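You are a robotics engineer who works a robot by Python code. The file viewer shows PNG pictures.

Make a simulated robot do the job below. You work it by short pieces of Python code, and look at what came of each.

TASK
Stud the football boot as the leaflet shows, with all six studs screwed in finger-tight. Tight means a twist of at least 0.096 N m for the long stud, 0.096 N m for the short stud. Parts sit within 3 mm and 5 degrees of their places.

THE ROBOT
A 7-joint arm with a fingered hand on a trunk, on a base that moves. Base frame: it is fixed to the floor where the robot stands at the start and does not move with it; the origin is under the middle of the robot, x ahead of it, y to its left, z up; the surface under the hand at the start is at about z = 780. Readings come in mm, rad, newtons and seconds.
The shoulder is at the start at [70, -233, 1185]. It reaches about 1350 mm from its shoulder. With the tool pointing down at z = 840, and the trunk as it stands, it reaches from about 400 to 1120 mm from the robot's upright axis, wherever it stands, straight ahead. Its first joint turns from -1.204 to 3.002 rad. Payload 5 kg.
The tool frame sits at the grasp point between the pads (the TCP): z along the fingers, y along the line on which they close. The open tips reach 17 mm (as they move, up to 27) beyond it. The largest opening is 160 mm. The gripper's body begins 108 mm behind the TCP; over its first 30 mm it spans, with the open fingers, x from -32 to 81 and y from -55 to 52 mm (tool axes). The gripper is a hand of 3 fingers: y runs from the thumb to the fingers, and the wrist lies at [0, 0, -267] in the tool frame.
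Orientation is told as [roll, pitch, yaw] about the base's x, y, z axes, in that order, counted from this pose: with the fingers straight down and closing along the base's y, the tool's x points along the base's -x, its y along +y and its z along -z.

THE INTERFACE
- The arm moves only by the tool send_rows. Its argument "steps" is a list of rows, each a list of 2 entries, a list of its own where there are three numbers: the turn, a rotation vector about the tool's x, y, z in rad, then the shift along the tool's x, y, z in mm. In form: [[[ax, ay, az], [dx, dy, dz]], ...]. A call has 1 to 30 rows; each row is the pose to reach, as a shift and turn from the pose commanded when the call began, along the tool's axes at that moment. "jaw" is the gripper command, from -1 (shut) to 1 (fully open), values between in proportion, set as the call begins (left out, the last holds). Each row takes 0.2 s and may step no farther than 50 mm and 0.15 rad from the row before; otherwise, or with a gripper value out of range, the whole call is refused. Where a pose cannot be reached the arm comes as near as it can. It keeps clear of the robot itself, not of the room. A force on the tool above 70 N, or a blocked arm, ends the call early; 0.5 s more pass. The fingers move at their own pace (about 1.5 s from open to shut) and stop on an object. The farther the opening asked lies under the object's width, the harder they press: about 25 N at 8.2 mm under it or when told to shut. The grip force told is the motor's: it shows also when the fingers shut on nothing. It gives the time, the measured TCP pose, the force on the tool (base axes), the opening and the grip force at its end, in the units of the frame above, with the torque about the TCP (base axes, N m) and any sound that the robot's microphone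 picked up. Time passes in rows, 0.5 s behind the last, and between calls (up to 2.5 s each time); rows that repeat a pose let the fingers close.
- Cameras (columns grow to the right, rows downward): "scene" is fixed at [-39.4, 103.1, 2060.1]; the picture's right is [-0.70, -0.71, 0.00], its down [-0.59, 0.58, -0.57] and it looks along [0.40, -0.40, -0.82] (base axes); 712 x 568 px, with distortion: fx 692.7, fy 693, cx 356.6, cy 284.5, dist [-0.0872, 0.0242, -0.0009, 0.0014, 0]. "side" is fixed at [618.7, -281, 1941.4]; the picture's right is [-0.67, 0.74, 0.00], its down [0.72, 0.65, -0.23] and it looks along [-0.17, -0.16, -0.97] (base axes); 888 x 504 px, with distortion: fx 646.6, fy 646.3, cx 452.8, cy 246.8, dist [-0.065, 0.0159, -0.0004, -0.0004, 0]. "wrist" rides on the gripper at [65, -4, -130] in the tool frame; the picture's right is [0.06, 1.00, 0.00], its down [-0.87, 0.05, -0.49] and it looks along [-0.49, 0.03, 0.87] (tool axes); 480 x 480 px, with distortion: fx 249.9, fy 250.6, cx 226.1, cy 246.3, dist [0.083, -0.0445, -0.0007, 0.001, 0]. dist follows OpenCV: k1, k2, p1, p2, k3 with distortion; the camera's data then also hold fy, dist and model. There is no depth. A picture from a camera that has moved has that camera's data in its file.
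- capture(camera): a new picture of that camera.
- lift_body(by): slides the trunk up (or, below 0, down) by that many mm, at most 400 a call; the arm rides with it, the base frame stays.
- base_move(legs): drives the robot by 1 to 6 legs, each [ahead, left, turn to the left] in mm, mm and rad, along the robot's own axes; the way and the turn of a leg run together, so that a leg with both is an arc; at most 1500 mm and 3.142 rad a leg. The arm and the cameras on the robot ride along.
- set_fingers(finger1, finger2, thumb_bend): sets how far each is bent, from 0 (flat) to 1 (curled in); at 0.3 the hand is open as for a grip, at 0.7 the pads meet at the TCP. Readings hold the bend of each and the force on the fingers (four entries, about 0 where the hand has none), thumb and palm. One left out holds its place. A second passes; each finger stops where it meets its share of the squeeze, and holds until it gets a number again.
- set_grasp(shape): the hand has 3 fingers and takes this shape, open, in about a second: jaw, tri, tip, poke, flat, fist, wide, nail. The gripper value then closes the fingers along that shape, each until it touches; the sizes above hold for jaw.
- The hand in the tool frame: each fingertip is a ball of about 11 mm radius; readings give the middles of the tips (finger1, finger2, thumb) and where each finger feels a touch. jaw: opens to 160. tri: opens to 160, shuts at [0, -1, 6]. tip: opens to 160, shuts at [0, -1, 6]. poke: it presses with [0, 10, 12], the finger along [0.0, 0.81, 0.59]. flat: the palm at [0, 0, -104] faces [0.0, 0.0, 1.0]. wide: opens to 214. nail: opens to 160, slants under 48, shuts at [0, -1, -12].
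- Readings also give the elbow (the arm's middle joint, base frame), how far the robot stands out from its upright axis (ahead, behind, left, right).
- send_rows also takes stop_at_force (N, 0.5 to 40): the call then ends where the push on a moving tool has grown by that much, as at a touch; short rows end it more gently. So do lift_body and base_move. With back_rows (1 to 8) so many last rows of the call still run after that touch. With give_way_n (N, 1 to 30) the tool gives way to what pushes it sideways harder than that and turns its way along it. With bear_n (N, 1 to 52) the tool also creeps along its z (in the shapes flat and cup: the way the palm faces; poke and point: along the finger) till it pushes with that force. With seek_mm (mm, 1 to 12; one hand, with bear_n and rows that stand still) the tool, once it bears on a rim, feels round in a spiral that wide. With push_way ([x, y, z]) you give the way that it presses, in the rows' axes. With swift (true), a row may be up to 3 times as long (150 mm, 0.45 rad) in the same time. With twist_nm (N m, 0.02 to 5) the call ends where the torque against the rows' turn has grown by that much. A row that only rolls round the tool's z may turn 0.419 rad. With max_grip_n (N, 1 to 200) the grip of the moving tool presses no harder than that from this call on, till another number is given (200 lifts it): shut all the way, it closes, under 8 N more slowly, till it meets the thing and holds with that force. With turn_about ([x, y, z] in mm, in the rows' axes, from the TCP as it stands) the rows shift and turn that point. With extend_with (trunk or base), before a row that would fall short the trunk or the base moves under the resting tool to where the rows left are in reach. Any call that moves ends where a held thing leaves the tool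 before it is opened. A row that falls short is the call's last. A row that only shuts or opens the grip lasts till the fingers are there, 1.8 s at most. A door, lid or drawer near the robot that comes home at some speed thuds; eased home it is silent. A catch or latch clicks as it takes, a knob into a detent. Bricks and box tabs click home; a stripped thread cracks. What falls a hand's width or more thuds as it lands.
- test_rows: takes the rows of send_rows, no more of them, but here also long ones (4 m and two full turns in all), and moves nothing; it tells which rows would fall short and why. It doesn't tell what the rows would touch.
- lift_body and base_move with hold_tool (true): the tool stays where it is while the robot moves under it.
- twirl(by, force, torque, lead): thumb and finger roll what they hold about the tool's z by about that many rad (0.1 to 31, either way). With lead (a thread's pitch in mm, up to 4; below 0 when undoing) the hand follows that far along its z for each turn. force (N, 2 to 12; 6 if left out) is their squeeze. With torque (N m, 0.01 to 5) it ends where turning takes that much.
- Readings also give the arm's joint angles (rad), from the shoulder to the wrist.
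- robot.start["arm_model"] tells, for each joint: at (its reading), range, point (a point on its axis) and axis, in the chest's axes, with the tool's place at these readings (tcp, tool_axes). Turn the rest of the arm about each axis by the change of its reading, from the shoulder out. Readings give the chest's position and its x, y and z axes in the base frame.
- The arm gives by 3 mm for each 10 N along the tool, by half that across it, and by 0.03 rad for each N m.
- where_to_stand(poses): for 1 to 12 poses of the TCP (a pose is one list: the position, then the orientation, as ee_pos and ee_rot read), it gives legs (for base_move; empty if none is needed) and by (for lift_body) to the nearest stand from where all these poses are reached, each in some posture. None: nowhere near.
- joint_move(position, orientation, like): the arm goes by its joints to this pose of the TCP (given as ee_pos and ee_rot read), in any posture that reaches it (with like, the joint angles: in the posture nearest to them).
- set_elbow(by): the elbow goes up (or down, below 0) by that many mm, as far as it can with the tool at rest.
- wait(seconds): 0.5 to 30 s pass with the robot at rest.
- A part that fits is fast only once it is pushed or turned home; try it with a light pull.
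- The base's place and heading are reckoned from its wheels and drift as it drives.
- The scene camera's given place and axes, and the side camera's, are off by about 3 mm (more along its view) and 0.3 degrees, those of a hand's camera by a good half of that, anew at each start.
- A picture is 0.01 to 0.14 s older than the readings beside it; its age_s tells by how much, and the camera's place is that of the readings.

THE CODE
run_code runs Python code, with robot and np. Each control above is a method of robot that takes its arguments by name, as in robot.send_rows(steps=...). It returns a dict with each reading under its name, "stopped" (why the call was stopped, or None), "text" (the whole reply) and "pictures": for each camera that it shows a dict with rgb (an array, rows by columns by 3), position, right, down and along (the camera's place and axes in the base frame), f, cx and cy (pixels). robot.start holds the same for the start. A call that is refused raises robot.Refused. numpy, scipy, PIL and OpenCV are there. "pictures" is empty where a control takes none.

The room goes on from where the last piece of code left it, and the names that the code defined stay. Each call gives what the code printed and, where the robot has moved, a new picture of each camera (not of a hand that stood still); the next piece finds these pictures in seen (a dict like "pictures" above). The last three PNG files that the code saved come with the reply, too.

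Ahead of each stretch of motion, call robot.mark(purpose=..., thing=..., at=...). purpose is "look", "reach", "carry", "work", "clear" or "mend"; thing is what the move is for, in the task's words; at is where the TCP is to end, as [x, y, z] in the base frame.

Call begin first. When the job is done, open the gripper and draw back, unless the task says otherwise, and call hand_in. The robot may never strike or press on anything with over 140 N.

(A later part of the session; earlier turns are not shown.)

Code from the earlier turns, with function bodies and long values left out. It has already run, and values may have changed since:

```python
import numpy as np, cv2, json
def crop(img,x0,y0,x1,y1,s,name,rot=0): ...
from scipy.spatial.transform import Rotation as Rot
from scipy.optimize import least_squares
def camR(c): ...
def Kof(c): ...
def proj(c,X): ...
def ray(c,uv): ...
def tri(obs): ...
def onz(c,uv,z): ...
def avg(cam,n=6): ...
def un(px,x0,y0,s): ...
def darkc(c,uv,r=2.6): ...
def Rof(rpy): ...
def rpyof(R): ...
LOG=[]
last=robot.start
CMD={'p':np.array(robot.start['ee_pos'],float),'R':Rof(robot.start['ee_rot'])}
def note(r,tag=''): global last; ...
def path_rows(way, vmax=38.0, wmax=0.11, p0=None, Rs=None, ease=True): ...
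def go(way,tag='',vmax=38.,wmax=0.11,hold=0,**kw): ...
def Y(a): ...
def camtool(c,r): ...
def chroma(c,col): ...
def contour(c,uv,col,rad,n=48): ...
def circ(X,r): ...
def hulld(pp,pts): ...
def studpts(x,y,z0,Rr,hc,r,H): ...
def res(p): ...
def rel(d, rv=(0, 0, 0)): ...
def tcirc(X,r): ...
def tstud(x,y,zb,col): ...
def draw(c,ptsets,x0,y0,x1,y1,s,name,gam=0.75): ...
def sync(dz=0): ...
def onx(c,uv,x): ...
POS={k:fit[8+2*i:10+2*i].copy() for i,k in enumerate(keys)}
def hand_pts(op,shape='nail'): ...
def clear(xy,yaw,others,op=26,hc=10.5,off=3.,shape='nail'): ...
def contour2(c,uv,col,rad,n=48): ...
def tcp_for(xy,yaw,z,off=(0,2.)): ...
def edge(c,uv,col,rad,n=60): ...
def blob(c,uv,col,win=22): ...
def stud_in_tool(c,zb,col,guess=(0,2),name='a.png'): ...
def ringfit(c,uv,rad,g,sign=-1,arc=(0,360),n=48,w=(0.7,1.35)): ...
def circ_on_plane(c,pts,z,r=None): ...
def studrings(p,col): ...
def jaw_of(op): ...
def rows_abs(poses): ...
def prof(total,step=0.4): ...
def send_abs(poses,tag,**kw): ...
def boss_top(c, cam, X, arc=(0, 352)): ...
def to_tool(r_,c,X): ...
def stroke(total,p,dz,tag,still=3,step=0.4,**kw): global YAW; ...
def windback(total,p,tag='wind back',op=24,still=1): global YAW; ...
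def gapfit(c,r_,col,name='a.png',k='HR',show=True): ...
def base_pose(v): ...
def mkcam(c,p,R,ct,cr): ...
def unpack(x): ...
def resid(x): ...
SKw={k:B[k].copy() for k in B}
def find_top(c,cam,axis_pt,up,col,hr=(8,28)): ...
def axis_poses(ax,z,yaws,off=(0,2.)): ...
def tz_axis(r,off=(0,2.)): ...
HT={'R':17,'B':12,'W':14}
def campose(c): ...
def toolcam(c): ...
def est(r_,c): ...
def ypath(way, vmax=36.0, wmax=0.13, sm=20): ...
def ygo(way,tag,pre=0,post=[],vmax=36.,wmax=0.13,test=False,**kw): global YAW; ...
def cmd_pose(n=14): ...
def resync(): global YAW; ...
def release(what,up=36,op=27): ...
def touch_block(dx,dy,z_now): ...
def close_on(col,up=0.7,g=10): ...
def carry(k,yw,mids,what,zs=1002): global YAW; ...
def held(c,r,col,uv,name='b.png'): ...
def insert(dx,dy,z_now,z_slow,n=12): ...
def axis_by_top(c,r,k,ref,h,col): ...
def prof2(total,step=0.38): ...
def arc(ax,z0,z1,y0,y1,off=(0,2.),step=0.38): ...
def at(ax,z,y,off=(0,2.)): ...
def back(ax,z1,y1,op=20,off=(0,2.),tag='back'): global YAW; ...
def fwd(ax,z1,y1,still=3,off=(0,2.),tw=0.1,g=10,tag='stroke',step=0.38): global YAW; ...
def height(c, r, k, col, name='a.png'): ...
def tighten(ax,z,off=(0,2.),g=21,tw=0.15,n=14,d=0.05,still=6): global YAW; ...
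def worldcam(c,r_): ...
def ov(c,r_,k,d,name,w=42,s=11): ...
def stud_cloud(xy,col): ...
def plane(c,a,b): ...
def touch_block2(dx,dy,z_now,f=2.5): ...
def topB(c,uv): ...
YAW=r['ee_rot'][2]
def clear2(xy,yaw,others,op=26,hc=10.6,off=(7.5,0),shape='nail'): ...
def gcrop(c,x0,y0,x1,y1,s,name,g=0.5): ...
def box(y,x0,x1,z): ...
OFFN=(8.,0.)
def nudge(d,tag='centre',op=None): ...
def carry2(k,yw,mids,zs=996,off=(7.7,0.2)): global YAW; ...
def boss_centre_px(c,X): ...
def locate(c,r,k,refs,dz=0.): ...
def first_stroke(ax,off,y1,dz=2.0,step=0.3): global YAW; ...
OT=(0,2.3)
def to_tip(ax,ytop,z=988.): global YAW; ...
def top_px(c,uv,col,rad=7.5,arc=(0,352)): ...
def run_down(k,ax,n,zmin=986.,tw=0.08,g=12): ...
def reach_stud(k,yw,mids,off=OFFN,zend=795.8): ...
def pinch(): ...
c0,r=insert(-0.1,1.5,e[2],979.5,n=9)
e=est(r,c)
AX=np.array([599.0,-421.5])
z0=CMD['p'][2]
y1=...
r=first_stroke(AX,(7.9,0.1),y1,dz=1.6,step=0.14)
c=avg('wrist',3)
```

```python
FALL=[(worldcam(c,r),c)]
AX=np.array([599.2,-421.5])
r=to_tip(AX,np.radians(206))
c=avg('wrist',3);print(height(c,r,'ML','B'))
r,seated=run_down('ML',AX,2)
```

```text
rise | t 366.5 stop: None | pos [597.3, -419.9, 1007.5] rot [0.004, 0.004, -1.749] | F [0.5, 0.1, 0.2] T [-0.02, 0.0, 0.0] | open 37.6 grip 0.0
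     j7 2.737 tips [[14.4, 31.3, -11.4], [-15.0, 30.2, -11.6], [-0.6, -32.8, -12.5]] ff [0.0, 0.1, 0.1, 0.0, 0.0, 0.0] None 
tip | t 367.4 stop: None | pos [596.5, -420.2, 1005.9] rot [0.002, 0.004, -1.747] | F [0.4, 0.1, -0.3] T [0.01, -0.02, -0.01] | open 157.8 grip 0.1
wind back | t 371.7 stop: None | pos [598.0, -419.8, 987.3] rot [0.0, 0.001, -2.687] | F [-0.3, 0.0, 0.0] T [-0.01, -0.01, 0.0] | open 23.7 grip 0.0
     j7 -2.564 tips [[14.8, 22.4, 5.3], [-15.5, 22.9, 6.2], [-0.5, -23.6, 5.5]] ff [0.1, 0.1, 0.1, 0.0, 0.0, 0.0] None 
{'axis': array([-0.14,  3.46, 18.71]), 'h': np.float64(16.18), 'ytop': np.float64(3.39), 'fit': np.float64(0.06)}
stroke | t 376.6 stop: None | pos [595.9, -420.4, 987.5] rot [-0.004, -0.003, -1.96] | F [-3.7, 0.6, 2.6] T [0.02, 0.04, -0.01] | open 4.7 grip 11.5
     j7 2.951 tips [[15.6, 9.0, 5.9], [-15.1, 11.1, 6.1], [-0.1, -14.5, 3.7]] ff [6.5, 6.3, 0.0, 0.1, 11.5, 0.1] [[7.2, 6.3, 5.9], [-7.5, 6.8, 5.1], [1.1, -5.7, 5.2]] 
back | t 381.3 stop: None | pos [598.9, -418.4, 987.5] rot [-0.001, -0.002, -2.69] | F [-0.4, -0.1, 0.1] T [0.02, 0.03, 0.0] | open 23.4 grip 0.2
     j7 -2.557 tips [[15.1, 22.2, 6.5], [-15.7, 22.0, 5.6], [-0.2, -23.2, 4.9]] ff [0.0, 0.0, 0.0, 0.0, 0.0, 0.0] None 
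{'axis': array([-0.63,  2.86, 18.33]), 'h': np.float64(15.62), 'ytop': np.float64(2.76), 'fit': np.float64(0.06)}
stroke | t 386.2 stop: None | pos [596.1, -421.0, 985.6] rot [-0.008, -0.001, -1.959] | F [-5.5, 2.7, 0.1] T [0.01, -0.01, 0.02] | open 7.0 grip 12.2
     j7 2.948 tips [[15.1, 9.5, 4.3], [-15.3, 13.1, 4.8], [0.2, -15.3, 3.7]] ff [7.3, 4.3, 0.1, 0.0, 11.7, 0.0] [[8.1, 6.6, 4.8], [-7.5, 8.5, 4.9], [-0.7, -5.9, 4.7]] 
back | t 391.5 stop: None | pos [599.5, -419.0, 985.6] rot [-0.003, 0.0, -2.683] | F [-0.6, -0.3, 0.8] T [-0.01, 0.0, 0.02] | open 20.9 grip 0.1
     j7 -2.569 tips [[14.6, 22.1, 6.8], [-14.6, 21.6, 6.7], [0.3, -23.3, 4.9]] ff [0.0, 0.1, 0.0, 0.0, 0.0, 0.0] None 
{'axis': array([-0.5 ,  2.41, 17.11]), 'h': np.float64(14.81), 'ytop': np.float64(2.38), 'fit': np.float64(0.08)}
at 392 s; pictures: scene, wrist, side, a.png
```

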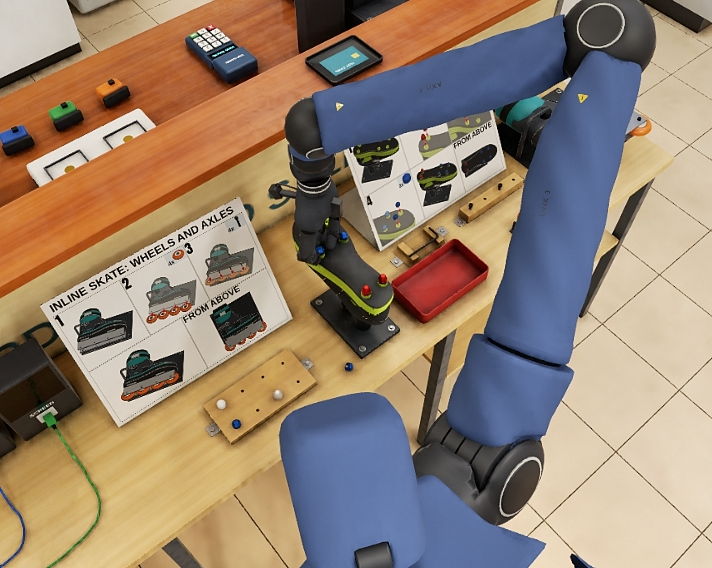

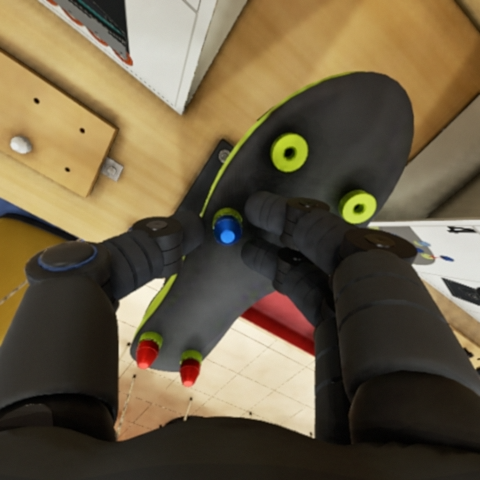

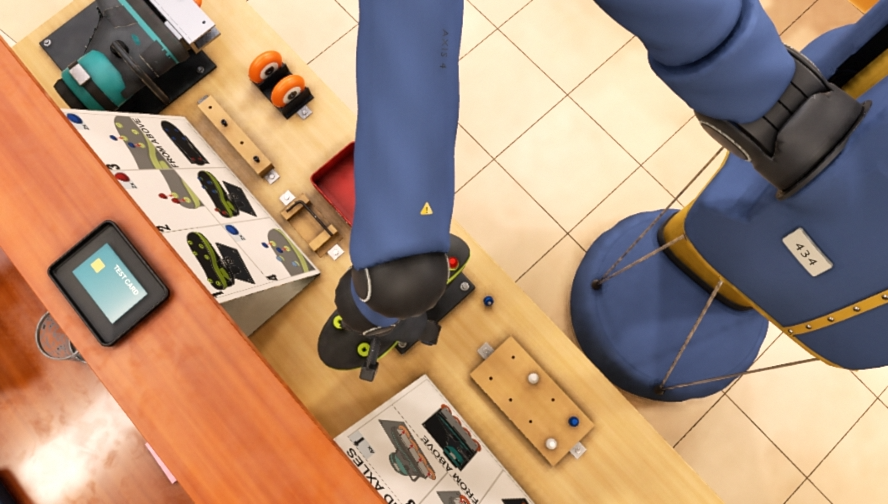

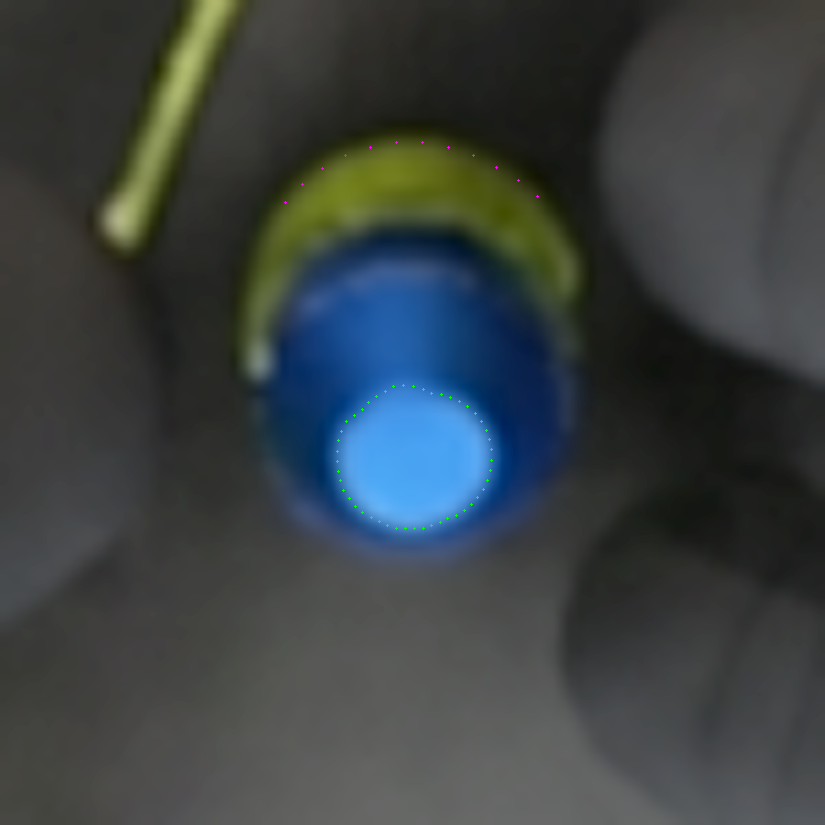

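```python
r,seated=run_down('ML',AX,3);print(seated,np.degrees(YAW),tz_axis(r,OT))
```

```text
stroke | t 396.7 stop: None | pos [595.7, -420.2, 985.9] rot [0.0, 0.003, -1.961] | F [-2.3, 1.7, 0.4] T [0.01, 0.01, 0.02] | open 2.4 grip 12.1
     j7 2.953 tips [[15.0, 8.9, 6.5], [-15.5, 11.1, 5.4], [0.6, -14.8, 5.1]] ff [7.3, 7.1, 0.0, 0.1, 12.7, 0.1] [[8.2, 5.5, 5.5], [-7.5, 6.6, 6.1], [0.7, -5.5, 4.8]] 
back | t 401.6 stop: None | pos [597.5, -419.2, 986.2] rot [-0.001, 0.0, -2.684] | F [0.2, 0.2, 0.4] T [0.01, 0.01, 0.0] | open 21.3 grip 0.0
     j7 -2.562 tips [[14.9, 21.8, 5.9], [-14.8, 22.1, 6.6], [-0.6, -24.0, 5.3]] ff [0.1, 0.0, 0.0, 0.0, 0.0, 0.0] None 
{'axis': array([-0.28,  3.14, 17.26]), 'h': np.float64(14.15), 'ytop': np.float64(3.14), 'fit': np.float64(0.07)}
stroke | t 406.6 stop: stopped in row 19: the torque grew by the amount asked; the commanded pose is now the measured one | pos [595.8, -418.6, 984.1] rot [-0.004, -0.005, -1.933] | F [-3.0, 4.3, 0.9] T [-0.04, 0.02, 0.12] | open 3.9 grip 11.4
     j7 2.934 tips [[14.9, 7.2, 3.9], [-15.0, 12.8, 7.2], [-0.2, -13.3, 4.6]] ff [13.6, 8.2, 0.0, 0.0, 12.1, 0.0] [[8.1, 6.2, 4.1], [-7.3, 9.0, 6.9], [-0.4, -5.2, 4.7]] 
stopped in row 19: the torque grew by the amount asked; the commanded pose is now the measured one -108.89760420390046
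True -108.89760420390046 0.11319685095228607
at 407 s; pictures: scene, wrist, side, a.png
```

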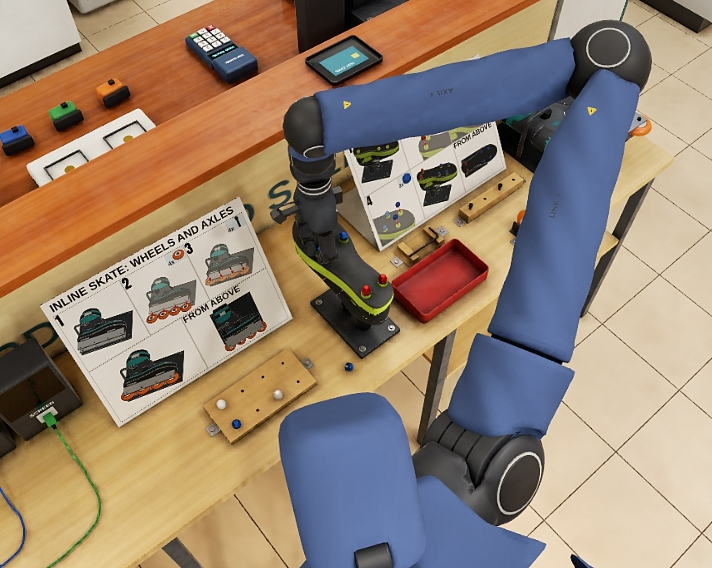

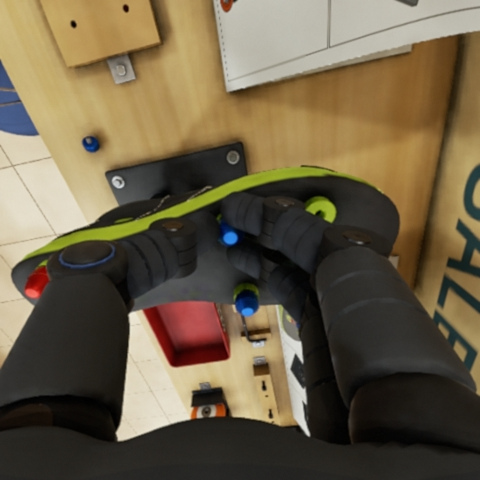

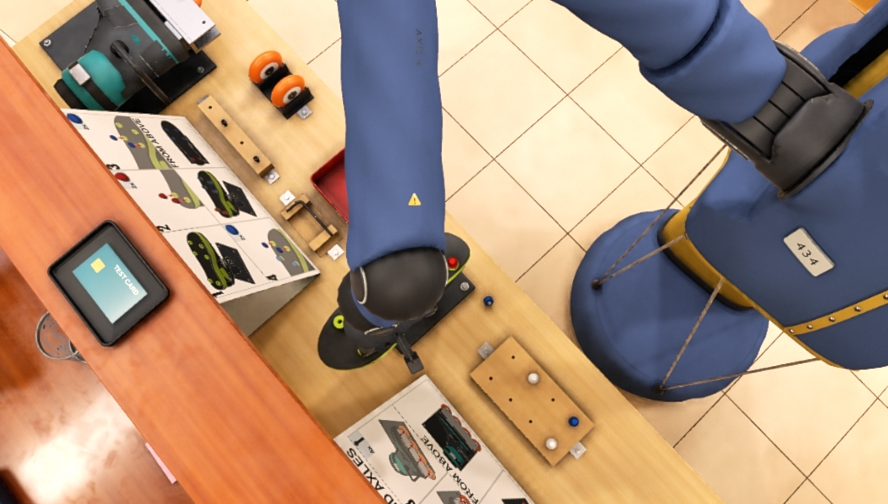

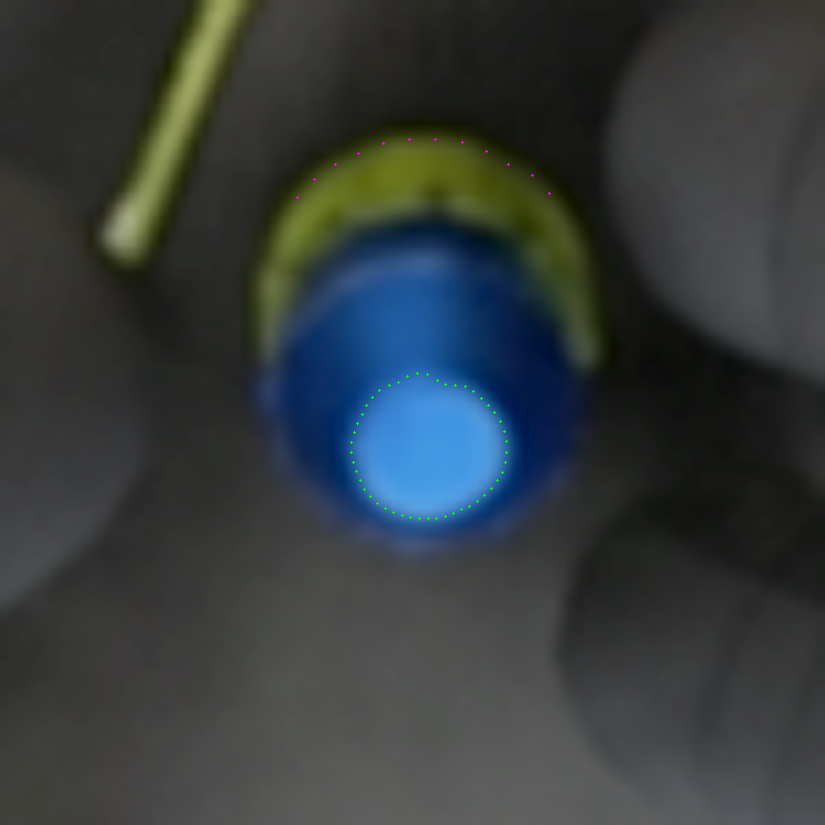

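```python
resync()
r=back(AX,986.3,np.radians(25),op=22,off=OT)
c=avg('wrist',3);print(height(c,r,'ML','B'))
r=tighten(AX,986.3,off=OT,g=20,tw=0.15,n=16)
```

```text
commanded [ 596.076 -420.235  984.885] [-0.002 -0.005 -1.938] 0.27 14 measured [595.8, -418.6, 984.1] [-0.004, -0.005, -1.933]
back | t 408.9 stop: None | pos [599.4, -424.9, 986.9] rot [0.007, -0.002, 0.439] | F [-0.2, 0.1, 0.1] T [-0.01, -0.04, 0.01] | open 22.5 grip 0.1
     j7 0.565 tips [[14.5, 21.9, 6.1], [-14.5, 21.8, 5.7], [-0.3, -22.9, 5.0]] ff [0.1, 0.0, 0.1, 0.0, 0.0, 0.0] None 
{'axis': array([-0.11,  3.22, 16.93]), 'h': np.float64(13.43), 'ytop': np.float64(3.33), 'fit': np.float64(0.06)}
firm grip | t 411.0 stop: None | pos [601.4, -424.4, 985.6] rot [0.005, -0.002, 0.436] | F [2.2, -3.9, -0.3] T [0.01, 0.02, 0.02] | open 5.1 grip 20.1
     j7 0.569 tips [[14.7, 10.2, 5.9], [-14.8, 9.3, 5.5], [0.0, -13.5, 5.1]] ff [8.8, 8.6, 0.0, 0.0, 18.8, 0.0] [[7.9, 8.6, 5.8], [-8.4, 8.3, 4.8], [-0.4, -5.4, 5.0]] 
tighten | t 413.4 stop: stopped in row 7: the torque grew by the amount asked; the commanded pose is now the measured one | pos [599.2, -424.9, 984.7] rot [0.004, 0.001, 0.138] | F [1.3, -3.6, 1.0] T [-0.02, -0.04, 0.12] | open 4.2 grip 19.8
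     j7 0.864 tips [[15.0, 9.0, 5.2], [-14.8, 9.3, 5.5], [0.2, -14.3, 4.3]] ff [16.2, 9.7, 0.0, 0.0, 19.3, 0.0] [[8.6, 6.5, 5.5], [-8.1, 6.3, 5.0], [-0.4, -4.4, 4.9]] 
   torque before 0.021 after 0.122 turned 0.295 stopped in row 7: the torque grew by the amount asked; the commanded pose is now the measured one
at 413 s; pictures: scene, wrist, side, a.png
```

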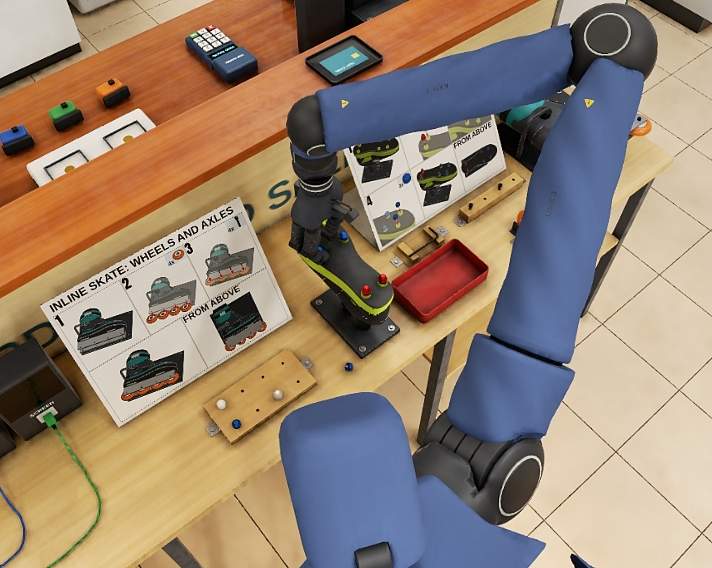

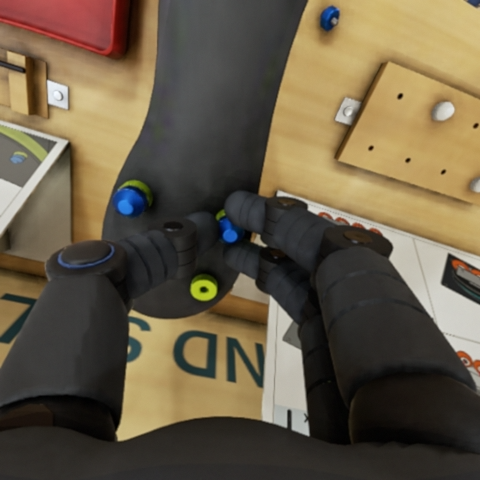

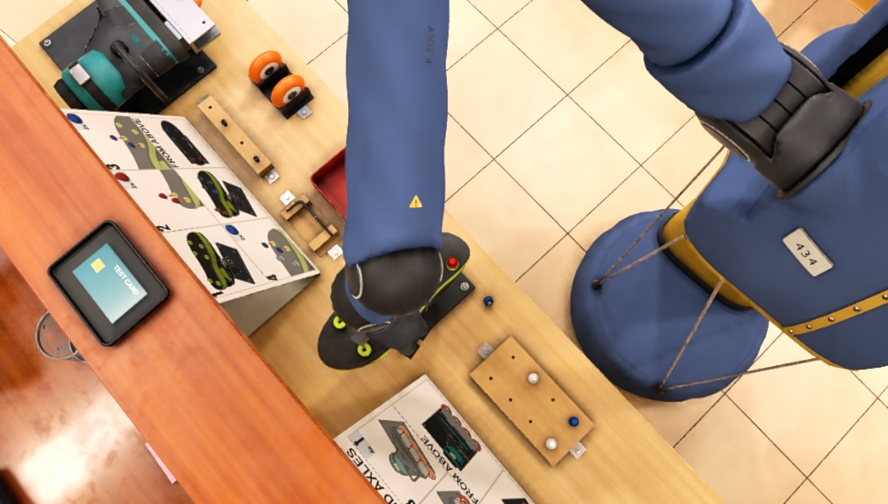

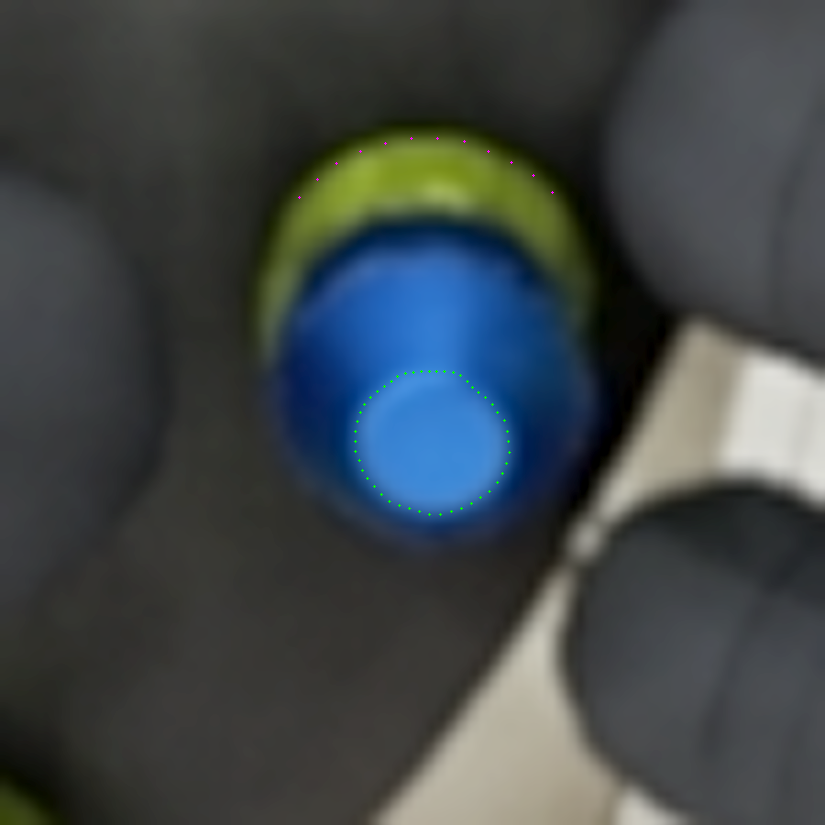

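```python
c=avg('wrist',6);FALL.append((worldcam(c,last),c))
resync()
r=release('short blue stud in the middle socket',up=34,op=40)
r=note(robot.set_grasp(shape='nail'),'nail')
c=avg('wrist',6);FALL.append((worldcam(c,r),c))
print(POS)
```

```text
commanded [ 599.457 -425.392  985.426] [ 0.001 -0.001  0.136] 0.28 14 measured [599.2, -424.9, 984.7] [0.004, 0.001, 0.138]
release | t 414.8 stop: None | pos [600.6, -425.7, 1018.8] rot [0.006, 0.002, 0.135] | F [0.2, 0.3, 0.7] T [-0.02, 0.04, -0.01] | open 41.2 grip 0.0
     j7 0.848 tips [[15.2, 30.6, 6.2], [-15.4, 30.5, 6.2], [-0.4, -32.1, 5.3]] ff [0.0, 0.0, 0.0, 0.1, 0.0, 0.0] None 
nail | t 415.7 stop: None | pos [600.4, -425.8, 1018.8] rot [0.006, 0.002, 0.135] | F [0.1, -0.5, 0.2] T [-0.01, 0.0, 0.01] | open 159.2 grip 0.1
{'R1': array([ 548.893, -258.362]), 'B1': array([ 493.967, -252.724]), 'B2': array([ 551.97 , -208.478]), 'B3': array([ 556.591, -158.576]), 'R2': array([ 502.883, -154.648]), 'B4': array([ 507.571, -103.98 ]), 'W1': array([ 498.425, -203.686]), 'W2': array([ 561.212, -108.675])}
at 416 s; pictures: scene, wrist, side
```

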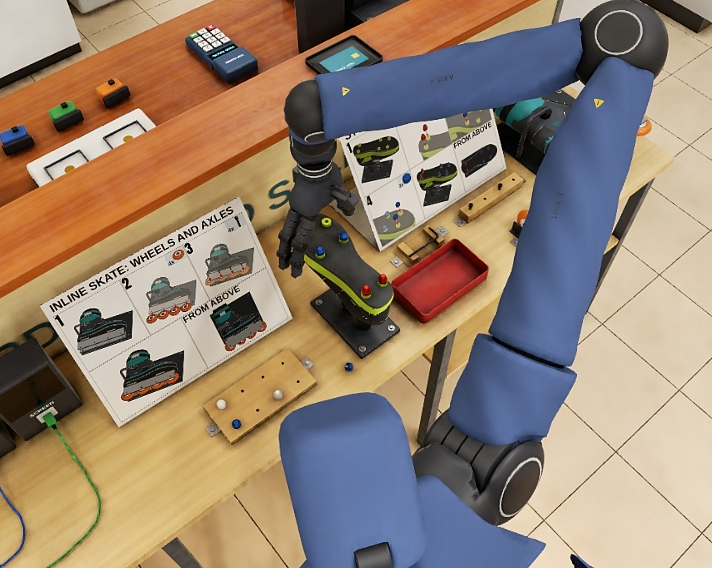

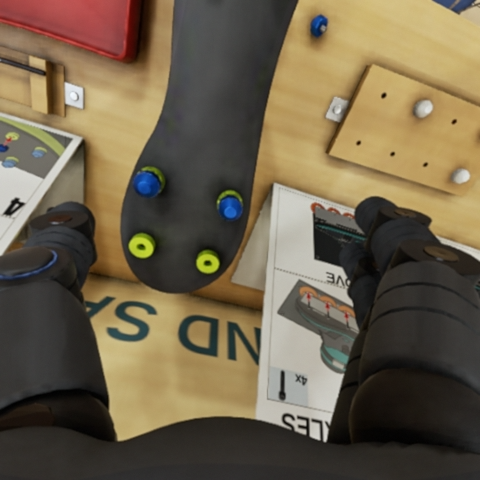

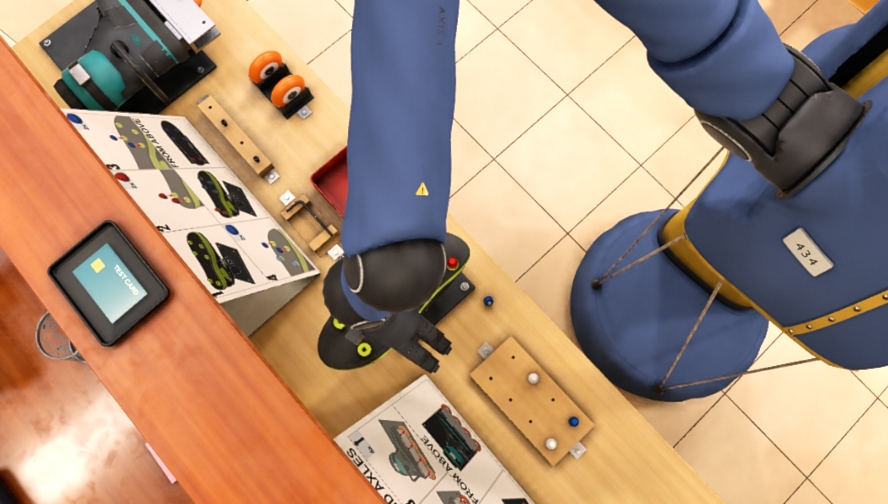

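```python
print(HT)
for yw in range(0,200,15):
    print(yw,round(clear2(POS['B4'],np.radians(yw),[(POS['W1'],'R'),(POS['W2'],'R')]),1),end=' | ')
```

```text
{'R': 17, 'B': 12, 'W': 14}
0 22.9 | 15 23.0 | 30 16.4 | 45 8.1 | 60 -1.7 | 75 -10.7 | 90 -3.3 | 105 8.1 | 120 19.1 | 135 28.5 | 150 34.9 | 165 28.4 | 180 30.2 | 195 24.4 |
at 416 s; pictures: none, as the robot has not moved
```

```python
yw=np.radians(130)
robot.mark(purpose="reach",thing="short blue stud in the block",at=[round(float(v),1) for v in tcp_for(POS['B4'],yw,794.4,OFFN)])
r,c,e,so=reach_stud('B4',yw,[([572,-330,1018],np.radians(35)),([530,-200,940],np.radians(90))])
```

```text
Traceback (most recent call last):
  File "code94", line 3, in <module>
    r,c,e,so=reach_stud('B4',yw,[([572,-330,1018],np.radians(35)),([530,-200,940],np.radians(90))])
             ~~~~~~~~~~^^^^^^^^^^^^^^^^^^^^^^^^^^^^^^^^^^^^^^^^^^^^^^^^^^^^^^^^^^^^^^^^^^^^^^^^^^^^
  File "code77", line 11, in reach_stud
    poses=ypath(way,wmax=0.14)+post;t=robot.test_rows(steps=rows_abs(poses))['text'];assert 'every row is in reach' in t,t
                                                                                            ^^^^^^^^^^^^^^^^^^^^^^^^^^^^
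AssertionError: would fall short: row 16, 17, 18, 19, 20, 21 (row 16: joint 1, 2 at its end (1 is at the shoulder); short by 11.0 mm and 0.052 rad; another posture of the arm reaches the last pose; with extend_with the robot looks for a place from which the rows are in reach)
fingertips at the last pose, as now bent (base frame): [[444.0, -166.0, 789.0], [425.0, -143.0, 789.0], [571.0, -40.0, 790.0]]
at 416 s; pictures: scene, wrist, side
```

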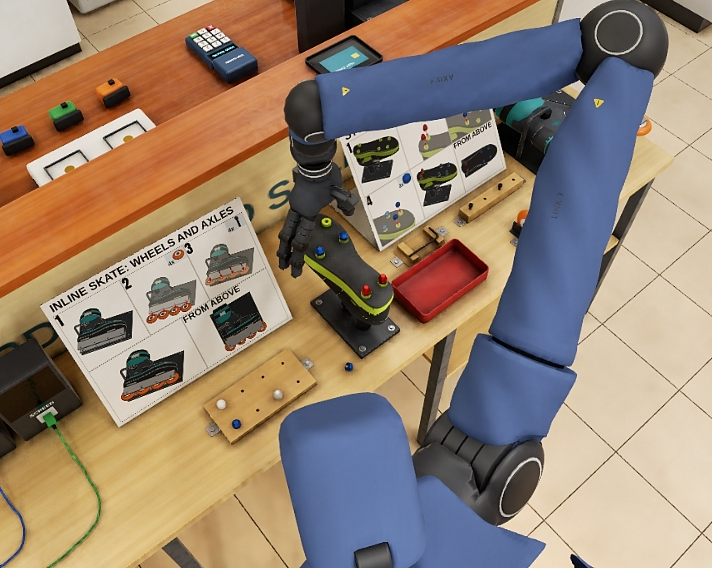

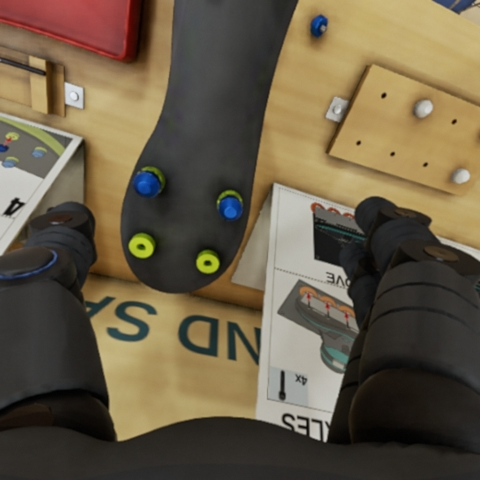

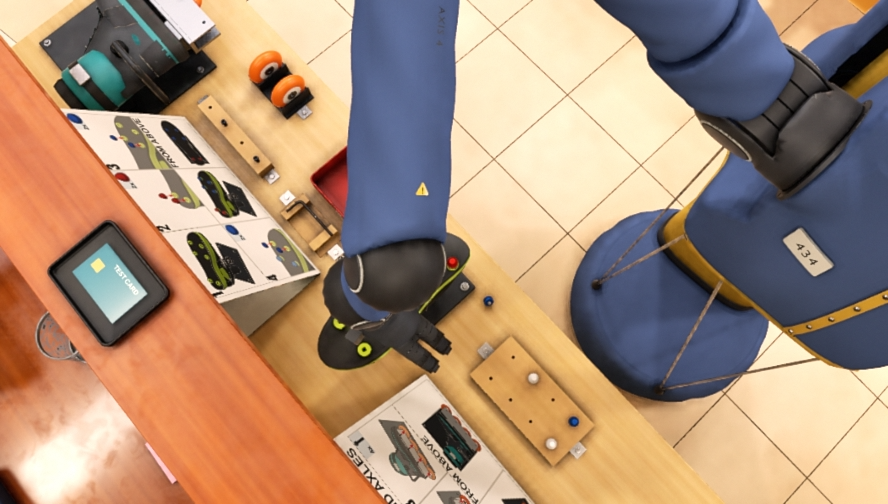

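```python
print(last['text'])
print(robot.start['arm_model'])
for tag,r_ in LOG:
    if tag.startswith('to ') or tag=='carry': print(tag,r_['ee_pos'],r_['joint angles'],r_.get('elbow'),r_.get('chest'))
```

```text
t: 415.7
ee_pos: [600.4, -425.8, 1018.8]
ee_rot: [0.006, 0.002, 0.135]
wrist_force: [0.1, -0.5, 0.2]
ft_torque: [-0.01, 0.0, 0.01]
opening: 159.2
finger_force: 0.1
shape: nail
bend: [0.31, 0.31, 0.31]
finger forces: [0.0, 0.0, 0.0, 0.0, 0.1, 0.1]
fingertips: [[15.6, 87.7, 8.0], [-14.7, 87.3, 7.9], [0.5, -89.7, 5.9]]
joint angles: [-0.394, 2.292, 0.414, 2.145, -1.112, 0.492, 0.848]
elbow: [248.9, -646.6, 1522.7]
trunk travel left (down, up): [-572.0, 368.0]
robot x, y, heading: [2.4, 1.6, -0.001]
stands out: [665.0, 280.0, 280.0, 754.0]
chest position: [3.2, -6.4, 1182.5]
chest axes: [[1.0, 0.0, -0.003], [0.0, 1.0, 0.0049], [0.003, -0.0049, 1.0]]
{'at': [0.22724, 2.25671, -0.14312, 2.0197, -1.3652, 0.64647, 0.38659], 'range': [[-1.15192, 2.96706], [-0.40143, 2.56563], [-2.56563, 2.56563], [0.03491, 2.51327], [-1.46608, 1.46608], [-2.00713, 2.00713], [-3.00197, 3.00197]], 'point': [[68.1, -138.5, 1.4], [68.1, -226.5, 1.9], [43.8, -356.2, 106.6], [24.6, -662.5, 355.3], [440.3, -582.5, 308.9], [461.9, -635.9, 234.2], [462.0, -636.5, 179.2]], 'axis': [[0.0, -1.0, 0.0057], [-0.9739, -0.0013, -0.2269], [-0.1437, -0.7703, 0.6212], [-0.0349, 0.6313, 0.7748], [0.2998, -0.7329, 0.6107], [0.9262, 0.3771, -0.002], [0.0021, -0.0105, -0.9999]], 'slides': [False, False, False, False, False, False, False], 'tcp': [462.5, -638.7, -32.5], 'tool_axes': [[-1.0, -0.0001, -0.0021], [-0.0001, 0.9999, -0.0105], [0.0021, -0.0105, -0.9999]]}
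to R2 [504.5, -155.7, 798.5] [-1.096, 2.567, 0.895, 2.412, -1.018, -0.016, 0.827] [513.4, -510.2, 1385.1] None
carry [469.3, -420.1, 1000.9] [-0.202, 2.117, 0.363, 2.428, -1.223, 0.429, -0.918] [165.9, -706.0, 1473.6] None
to B1 [496.0, -251.9, 797.1] [-0.927, 2.447, 0.618, 2.447, -0.892, -0.038, -0.066] [445.3, -575.4, 1429.1] None
carry [501.7, -269.3, 925.9] [-0.632, 2.382, 0.644, 2.47, -0.97, 0.257, -0.525] [342.5, -600.8, 1509.9] None
to B2 [543.9, -213.2, 795.6] [-1.009, 2.499, 0.744, 2.344, -0.942, 0.023, -2.145] [480.6, -547.8, 1411.4] None
carry [585.9, -483.5, 995.1] [-0.361, 2.192, 0.342, 2.133, -1.173, 0.428, -2.618] [223.5, -681.7, 1487.2] None
to B3 [555.5, -151.5, 795.7] [-1.124, 2.566, 0.925, 2.302, -1.042, 0.033, -0.131] [517.4, -512.6, 1375.2] None
carry [595.9, -414.0, 994.5] [-0.511, 2.208, 0.569, 2.168, -1.22, 0.421, -1.176] [266.9, -672.0, 1472.0] None
at 416 s; pictures: none, as the robot has not moved
```

```python
AM=robot.start['arm_model'];Q0=np.array(AM['at']);RNG=np.array(AM['range']);PT=np.array(AM['point']);AXS=np.array(AM['axis']);AXS/=np.linalg.norm(AXS,axis=1)[:,None]
TA=np.array(AM['tool_axes']).T
def fk(q,chest=(3.2,-6.4,1182.5),CA=np.array([[1.0, 0.0, -0.003], [0.0, 1.0, 0.0049], [0.003, -0.0049, 1.0]]).T,allp=False):
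    R=np.eye(3);t=np.zeros(3);P=[]
    for i in range(7):
        P.append(CA@(R@PT[i]+t)+chest)
        Ri=Rot.from_rotvec(AXS[i]*(q[i]-Q0[i])).as_matrix();t=R@(PT[i]-Ri@PT[i])+t;R=R@Ri
    p=CA@(R@np.array(AM['tcp'])+t)+chest;Rt=CA@R@TA
    return (p,Rt,np.array(P)) if allp else (p,Rt)
p_,R_,P_=fk(last['joint angles'],allp=True);print(p_,rpyof(R_),P_.round(0))
def ik(p,R,q0,dz=0,w=0.3,mar=0.0):
    ch=np.array([3.2,-6.4,1182.5+dz])
    def f(q):
        a,b=fk(q,ch);return np.r_[(a-p),300*Rot.from_matrix(b@R.T).as_rotvec(),w*(q-q0)]
    s=least_squares(f,np.clip(q0,RNG[:,0]+mar+1e-4,RNG[:,1]-mar-1e-4),bounds=(RNG[:,0]+mar,RNG[:,1]-mar));return s.x,np.linalg.norm(s.fun[:6])
q0=np.array(last['joint angles'])
for dz in (0,-50,-100,-150):
    for nm,p,yw_,qs in (('B4',tcp_for(POS['B4'],np.radians(130),794,OFFN),130,[-1.1,2.5,0.9,2.3,-1,0,-.6]),('TR',np.r_[SKw['TR'][:2],986],60,q0),('TL',np.r_[SKw['TL'][:2],986],60,q0),('fall',np.array([450,-352,788.]),60,q0)):
        q,e_=ik(p,Y(np.radians(yw_)),np.array(qs),dz,mar=0.03);print(dz,nm,q.round(2),round(e_,2))
```

```text
[ 598.213 -420.59  1023.985] [-0.002  0.003  0.137] [[  71. -145. 1183.]
 [  71. -233. 1183.]
 [ 114. -359. 1286.]
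 [ 250. -644. 1523.]
 [ 562. -395. 1374.]
 [ 599. -420. 1291.]
 [ 599. -420. 1236.]]
0 B4 [-1.12  2.54  0.95  2.41 -0.98 -0.01 -0.58] 38.18
0 TR [-0.44  2.34  0.26  2.   -0.98  0.49 -0.19] 0.0
0 TL [-0.49  2.38  0.34  2.04 -0.96  0.48 -0.08] 0.0
0 fall [-1.12  1.99  0.91  2.48 -1.28 -0.08  0.21] 3.62
-50 B4 [-1.12  2.54  1.09  2.42 -1.11  0.08 -0.52] 22.48
-50 TR [-0.38  2.37  0.26  1.98 -1.02  0.56 -0.22] 0.0
-50 TL [-0.42  2.41  0.35  2.02 -1.    0.56 -0.1 ] 0.0
-50 fall [-1.12  1.96  1.07  2.48 -1.39  0.06  0.21] 13.0
-100 B4 [-1.12  2.54  1.23  2.42 -1.22  0.18 -0.48] 10.16
-100 TR [-0.32  2.4   0.25  1.95 -1.06  0.64 -0.25] 0.0
-100 TL [-0.36  2.44  0.34  1.98 -1.04  0.64 -0.13] 0.0
-100 fall [-1.01  1.96  1.09  2.48 -1.44  0.2   0.21] 17.86
-150 B4 [-1.12  2.54  1.37  2.41 -1.33  0.29 -0.46] 1.27
-150 TR [-0.27  2.45  0.24  1.91 -1.08  0.73 -0.28] 0.0
-150 TL [-0.31  2.48  0.34  1.94 -1.07  0.73 -0.17] 0.0
-150 fall [-0.82  1.98  1.01  2.48 -1.44  0.32  0.21] 18.18
at 416 s; pictures: none, as the robot has not moved
```

```python
def ikm(p,R,q0,sh=(0,0,0)):
    # ik that also keeps the joints off their ends; returns the least margin
    ch=np.array([3.2,-6.4,1182.5])+sh
    def f(q):
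        a,b=fk(q,ch);m=np.minimum(q-RNG[:,0],RNG[:,1]-q)
        return np.r_[(a-p),300*Rot.from_matrix(b@R.T).as_rotvec(),0.05*(q-q0),6*np.maximum(0,0.35-m)[:6]]
    s=least_squares(f,q0);q=s.x
    return q,np.minimum(q-RNG[:,0],RNG[:,1]-q)[:6].min()
def tilt(az,a): # hand's body leans toward azimuth az by a
    return Rot.from_rotvec(a*np.array([-np.sin(az),np.cos(az),0])).as_matrix()
az=np.radians(63)
tests=[('B4',np.array([503,-98,794.]),Y(np.radians(130))),('TR',np.r_[SKw['TR'][:2],986],Y(1.)),('TL',np.r_[SKw['TL'][:2],1010],Y(1.)),('fall',np.array([450,-352,788.]),Y(az-np.pi)),('fall20',np.array([450,-352,788.]),tilt(az,0.35)@Y(az-np.pi)),('fall-hi',np.array([450,-330,1000.]),Y(az-np.pi))]
for sh in [(0,0,0),(-100,0,0),(-100,60,0),(-100,120,0),(-150,60,0),(-150,120,0),(-150,180,0),(-200,120,0),(-200,180,0)]:
    out=[]
    for nm,p,R in tests:
        qs=np.array([-.7,2.3,.6,2.2,-1.,.2,0.]);qs[6]=1.1-rpyof(R)[2];qs[6]=np.clip(qs[6],-3,3)
        q,m=ikm(p,R,qs,np.array(sh));out.append(f'{nm} {m:.2f}')
    print(sh,out)
print(robot.where_to_stand(poses=[[503,-98,794,0,0,2.27],[648,-485,986,0,0,1.],[450,-352,788,0,0,-2.0]])['text'])
```

```text
(0, 0, 0) ['B4 -0.12', 'TR 0.32', 'TL 0.28', 'fall 0.02', 'fall20 0.08', 'fall-hi -0.02']
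(-100, 0, 0) ['B4 -0.12', 'TR 0.25', 'TL 0.20', 'fall 0.22', 'fall20 0.05', 'fall-hi 0.20']
(-100, 60, 0) ['B4 -0.02', 'TR 0.27', 'TL 0.22', 'fall 0.26', 'fall20 0.13', 'fall-hi 0.23']
(-100, 120, 0) ['B4 0.07', 'TR 0.28', 'TL 0.24', 'fall 0.32', 'fall20 0.20', 'fall-hi 0.28']
(-150, 60, 0) ['B4 -0.04', 'TR 0.22', 'TL 0.17', 'fall 0.32', 'fall20 0.09', 'fall-hi 0.30']
(-150, 120, 0) ['B4 0.04', 'TR 0.23', 'TL 0.19', 'fall 0.35', 'fall20 0.16', 'fall-hi 0.33']
(-150, 180, 0) ['B4 0.12', 'TR 0.24', 'TL 0.21', 'fall 0.41', 'fall20 0.23', 'fall-hi 0.34']
(-200, 120, 0) ['B4 0.01', 'TR 0.16', 'TL 0.12', 'fall 0.32', 'fall20 0.12', 'fall-hi 0.30']
(-200, 180, 0) ['B4 0.09', 'TR 0.16', 'TL 0.13', 'fall 0.35', 'fall20 0.18', 'fall-hi 0.32']
legs: []
by: 0.0
at 416 s; pictures: scene, wrist, side
```

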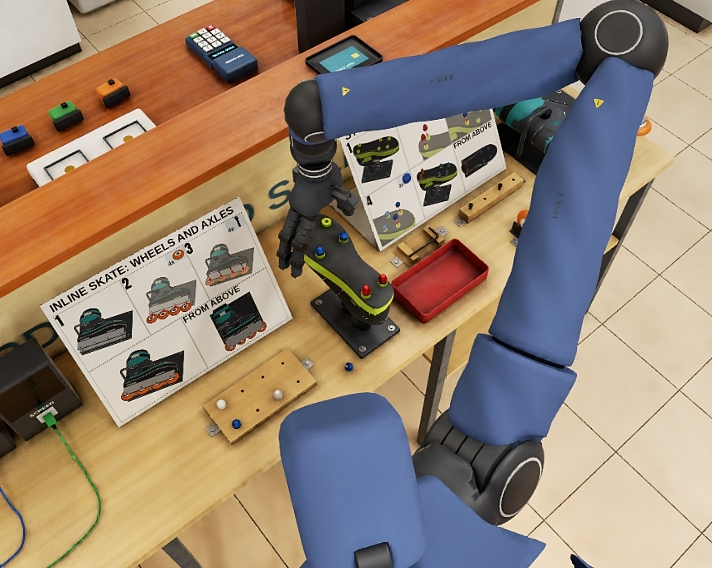

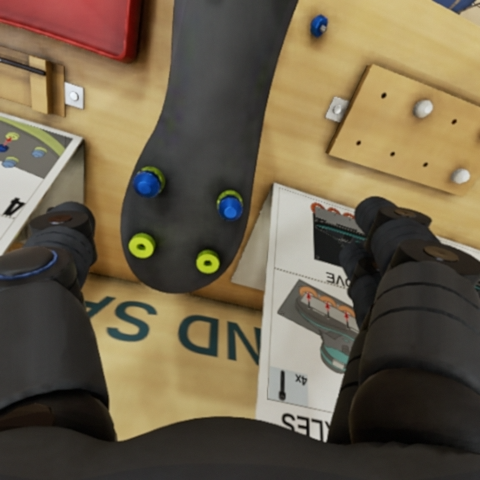

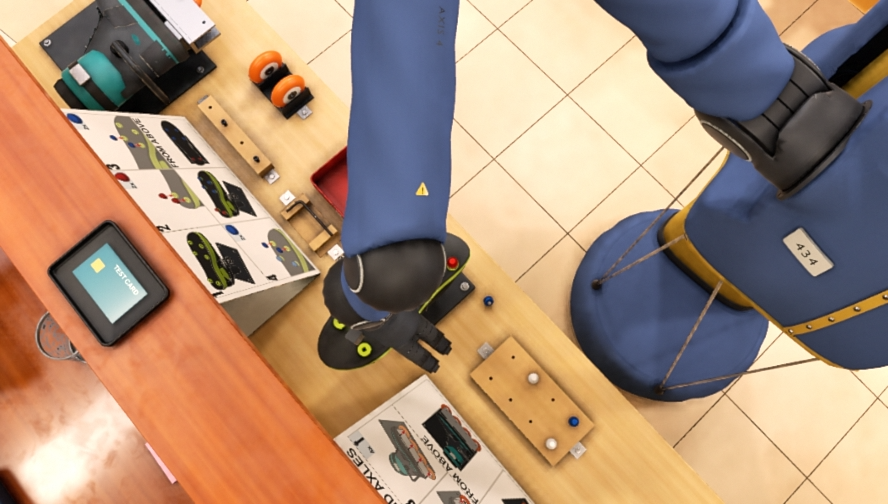

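```python
for sh in [(-70,200,0),(-90,200,0),(-110,220,0),(-90,260,0)]:
    out=[]
    for nm,p,R in tests:
        qs=np.array([-.7,2.3,.6,2.2,-1.,.2,0.]);qs[6]=np.clip(1.1-rpyof(R)[2],-3,3)
        q,m=ikm(p,R,qs,np.array(sh));out.append(f'{nm} {m:.2f} j7 {q[6]:.2f}')
    print(sh,out)
th=np.linspace(0,2*np.pi,120)
for cam,nm in (('scene','a.png'),('side','b.png')):
    c=avg(cam,3);h,w=c['rgb'].shape[:2]
    draw(c,[(proj(c,np.c_[-90+280*np.cos(th),200+280*np.sin(th),0*th]),(255,0,0)),(proj(c,np.c_[280*np.cos(th),280*np.sin(th),0*th]),(0,160,0))],0,0,w,h,1.5,nm,gam=1)
```

```text
(-70, 200, 0) ['B4 0.21 j7 -0.98', 'TR 0.32 j7 -0.61', 'TL 0.29 j7 -0.52', 'fall 0.35 j7 2.75', 'fall20 0.31 j7 3.01', 'fall-hi 0.31 j7 2.82']
(-90, 200, 0) ['B4 0.19 j7 -1.00', 'TR 0.30 j7 -0.63', 'TL 0.27 j7 -0.54', 'fall 0.35 j7 2.75', 'fall20 0.29 j7 2.99', 'fall-hi 0.35 j7 2.82']
(-110, 220, 0) ['B4 0.21 j7 -1.06', 'TR 0.29 j7 -0.68', 'TL 0.25 j7 -0.59', 'fall 0.36 j7 2.71', 'fall20 0.30 j7 2.93', 'fall-hi 0.35 j7 2.77']
(-90, 260, 0) ['B4 0.26 j7 -1.12', 'TR 0.31 j7 -0.74', 'TL 0.28 j7 -0.65', 'fall 0.35 j7 2.62', 'fall20 0.34 j7 2.86', 'fall-hi 0.35 j7 2.68']
at 416 s; pictures: a.png, b.png
```

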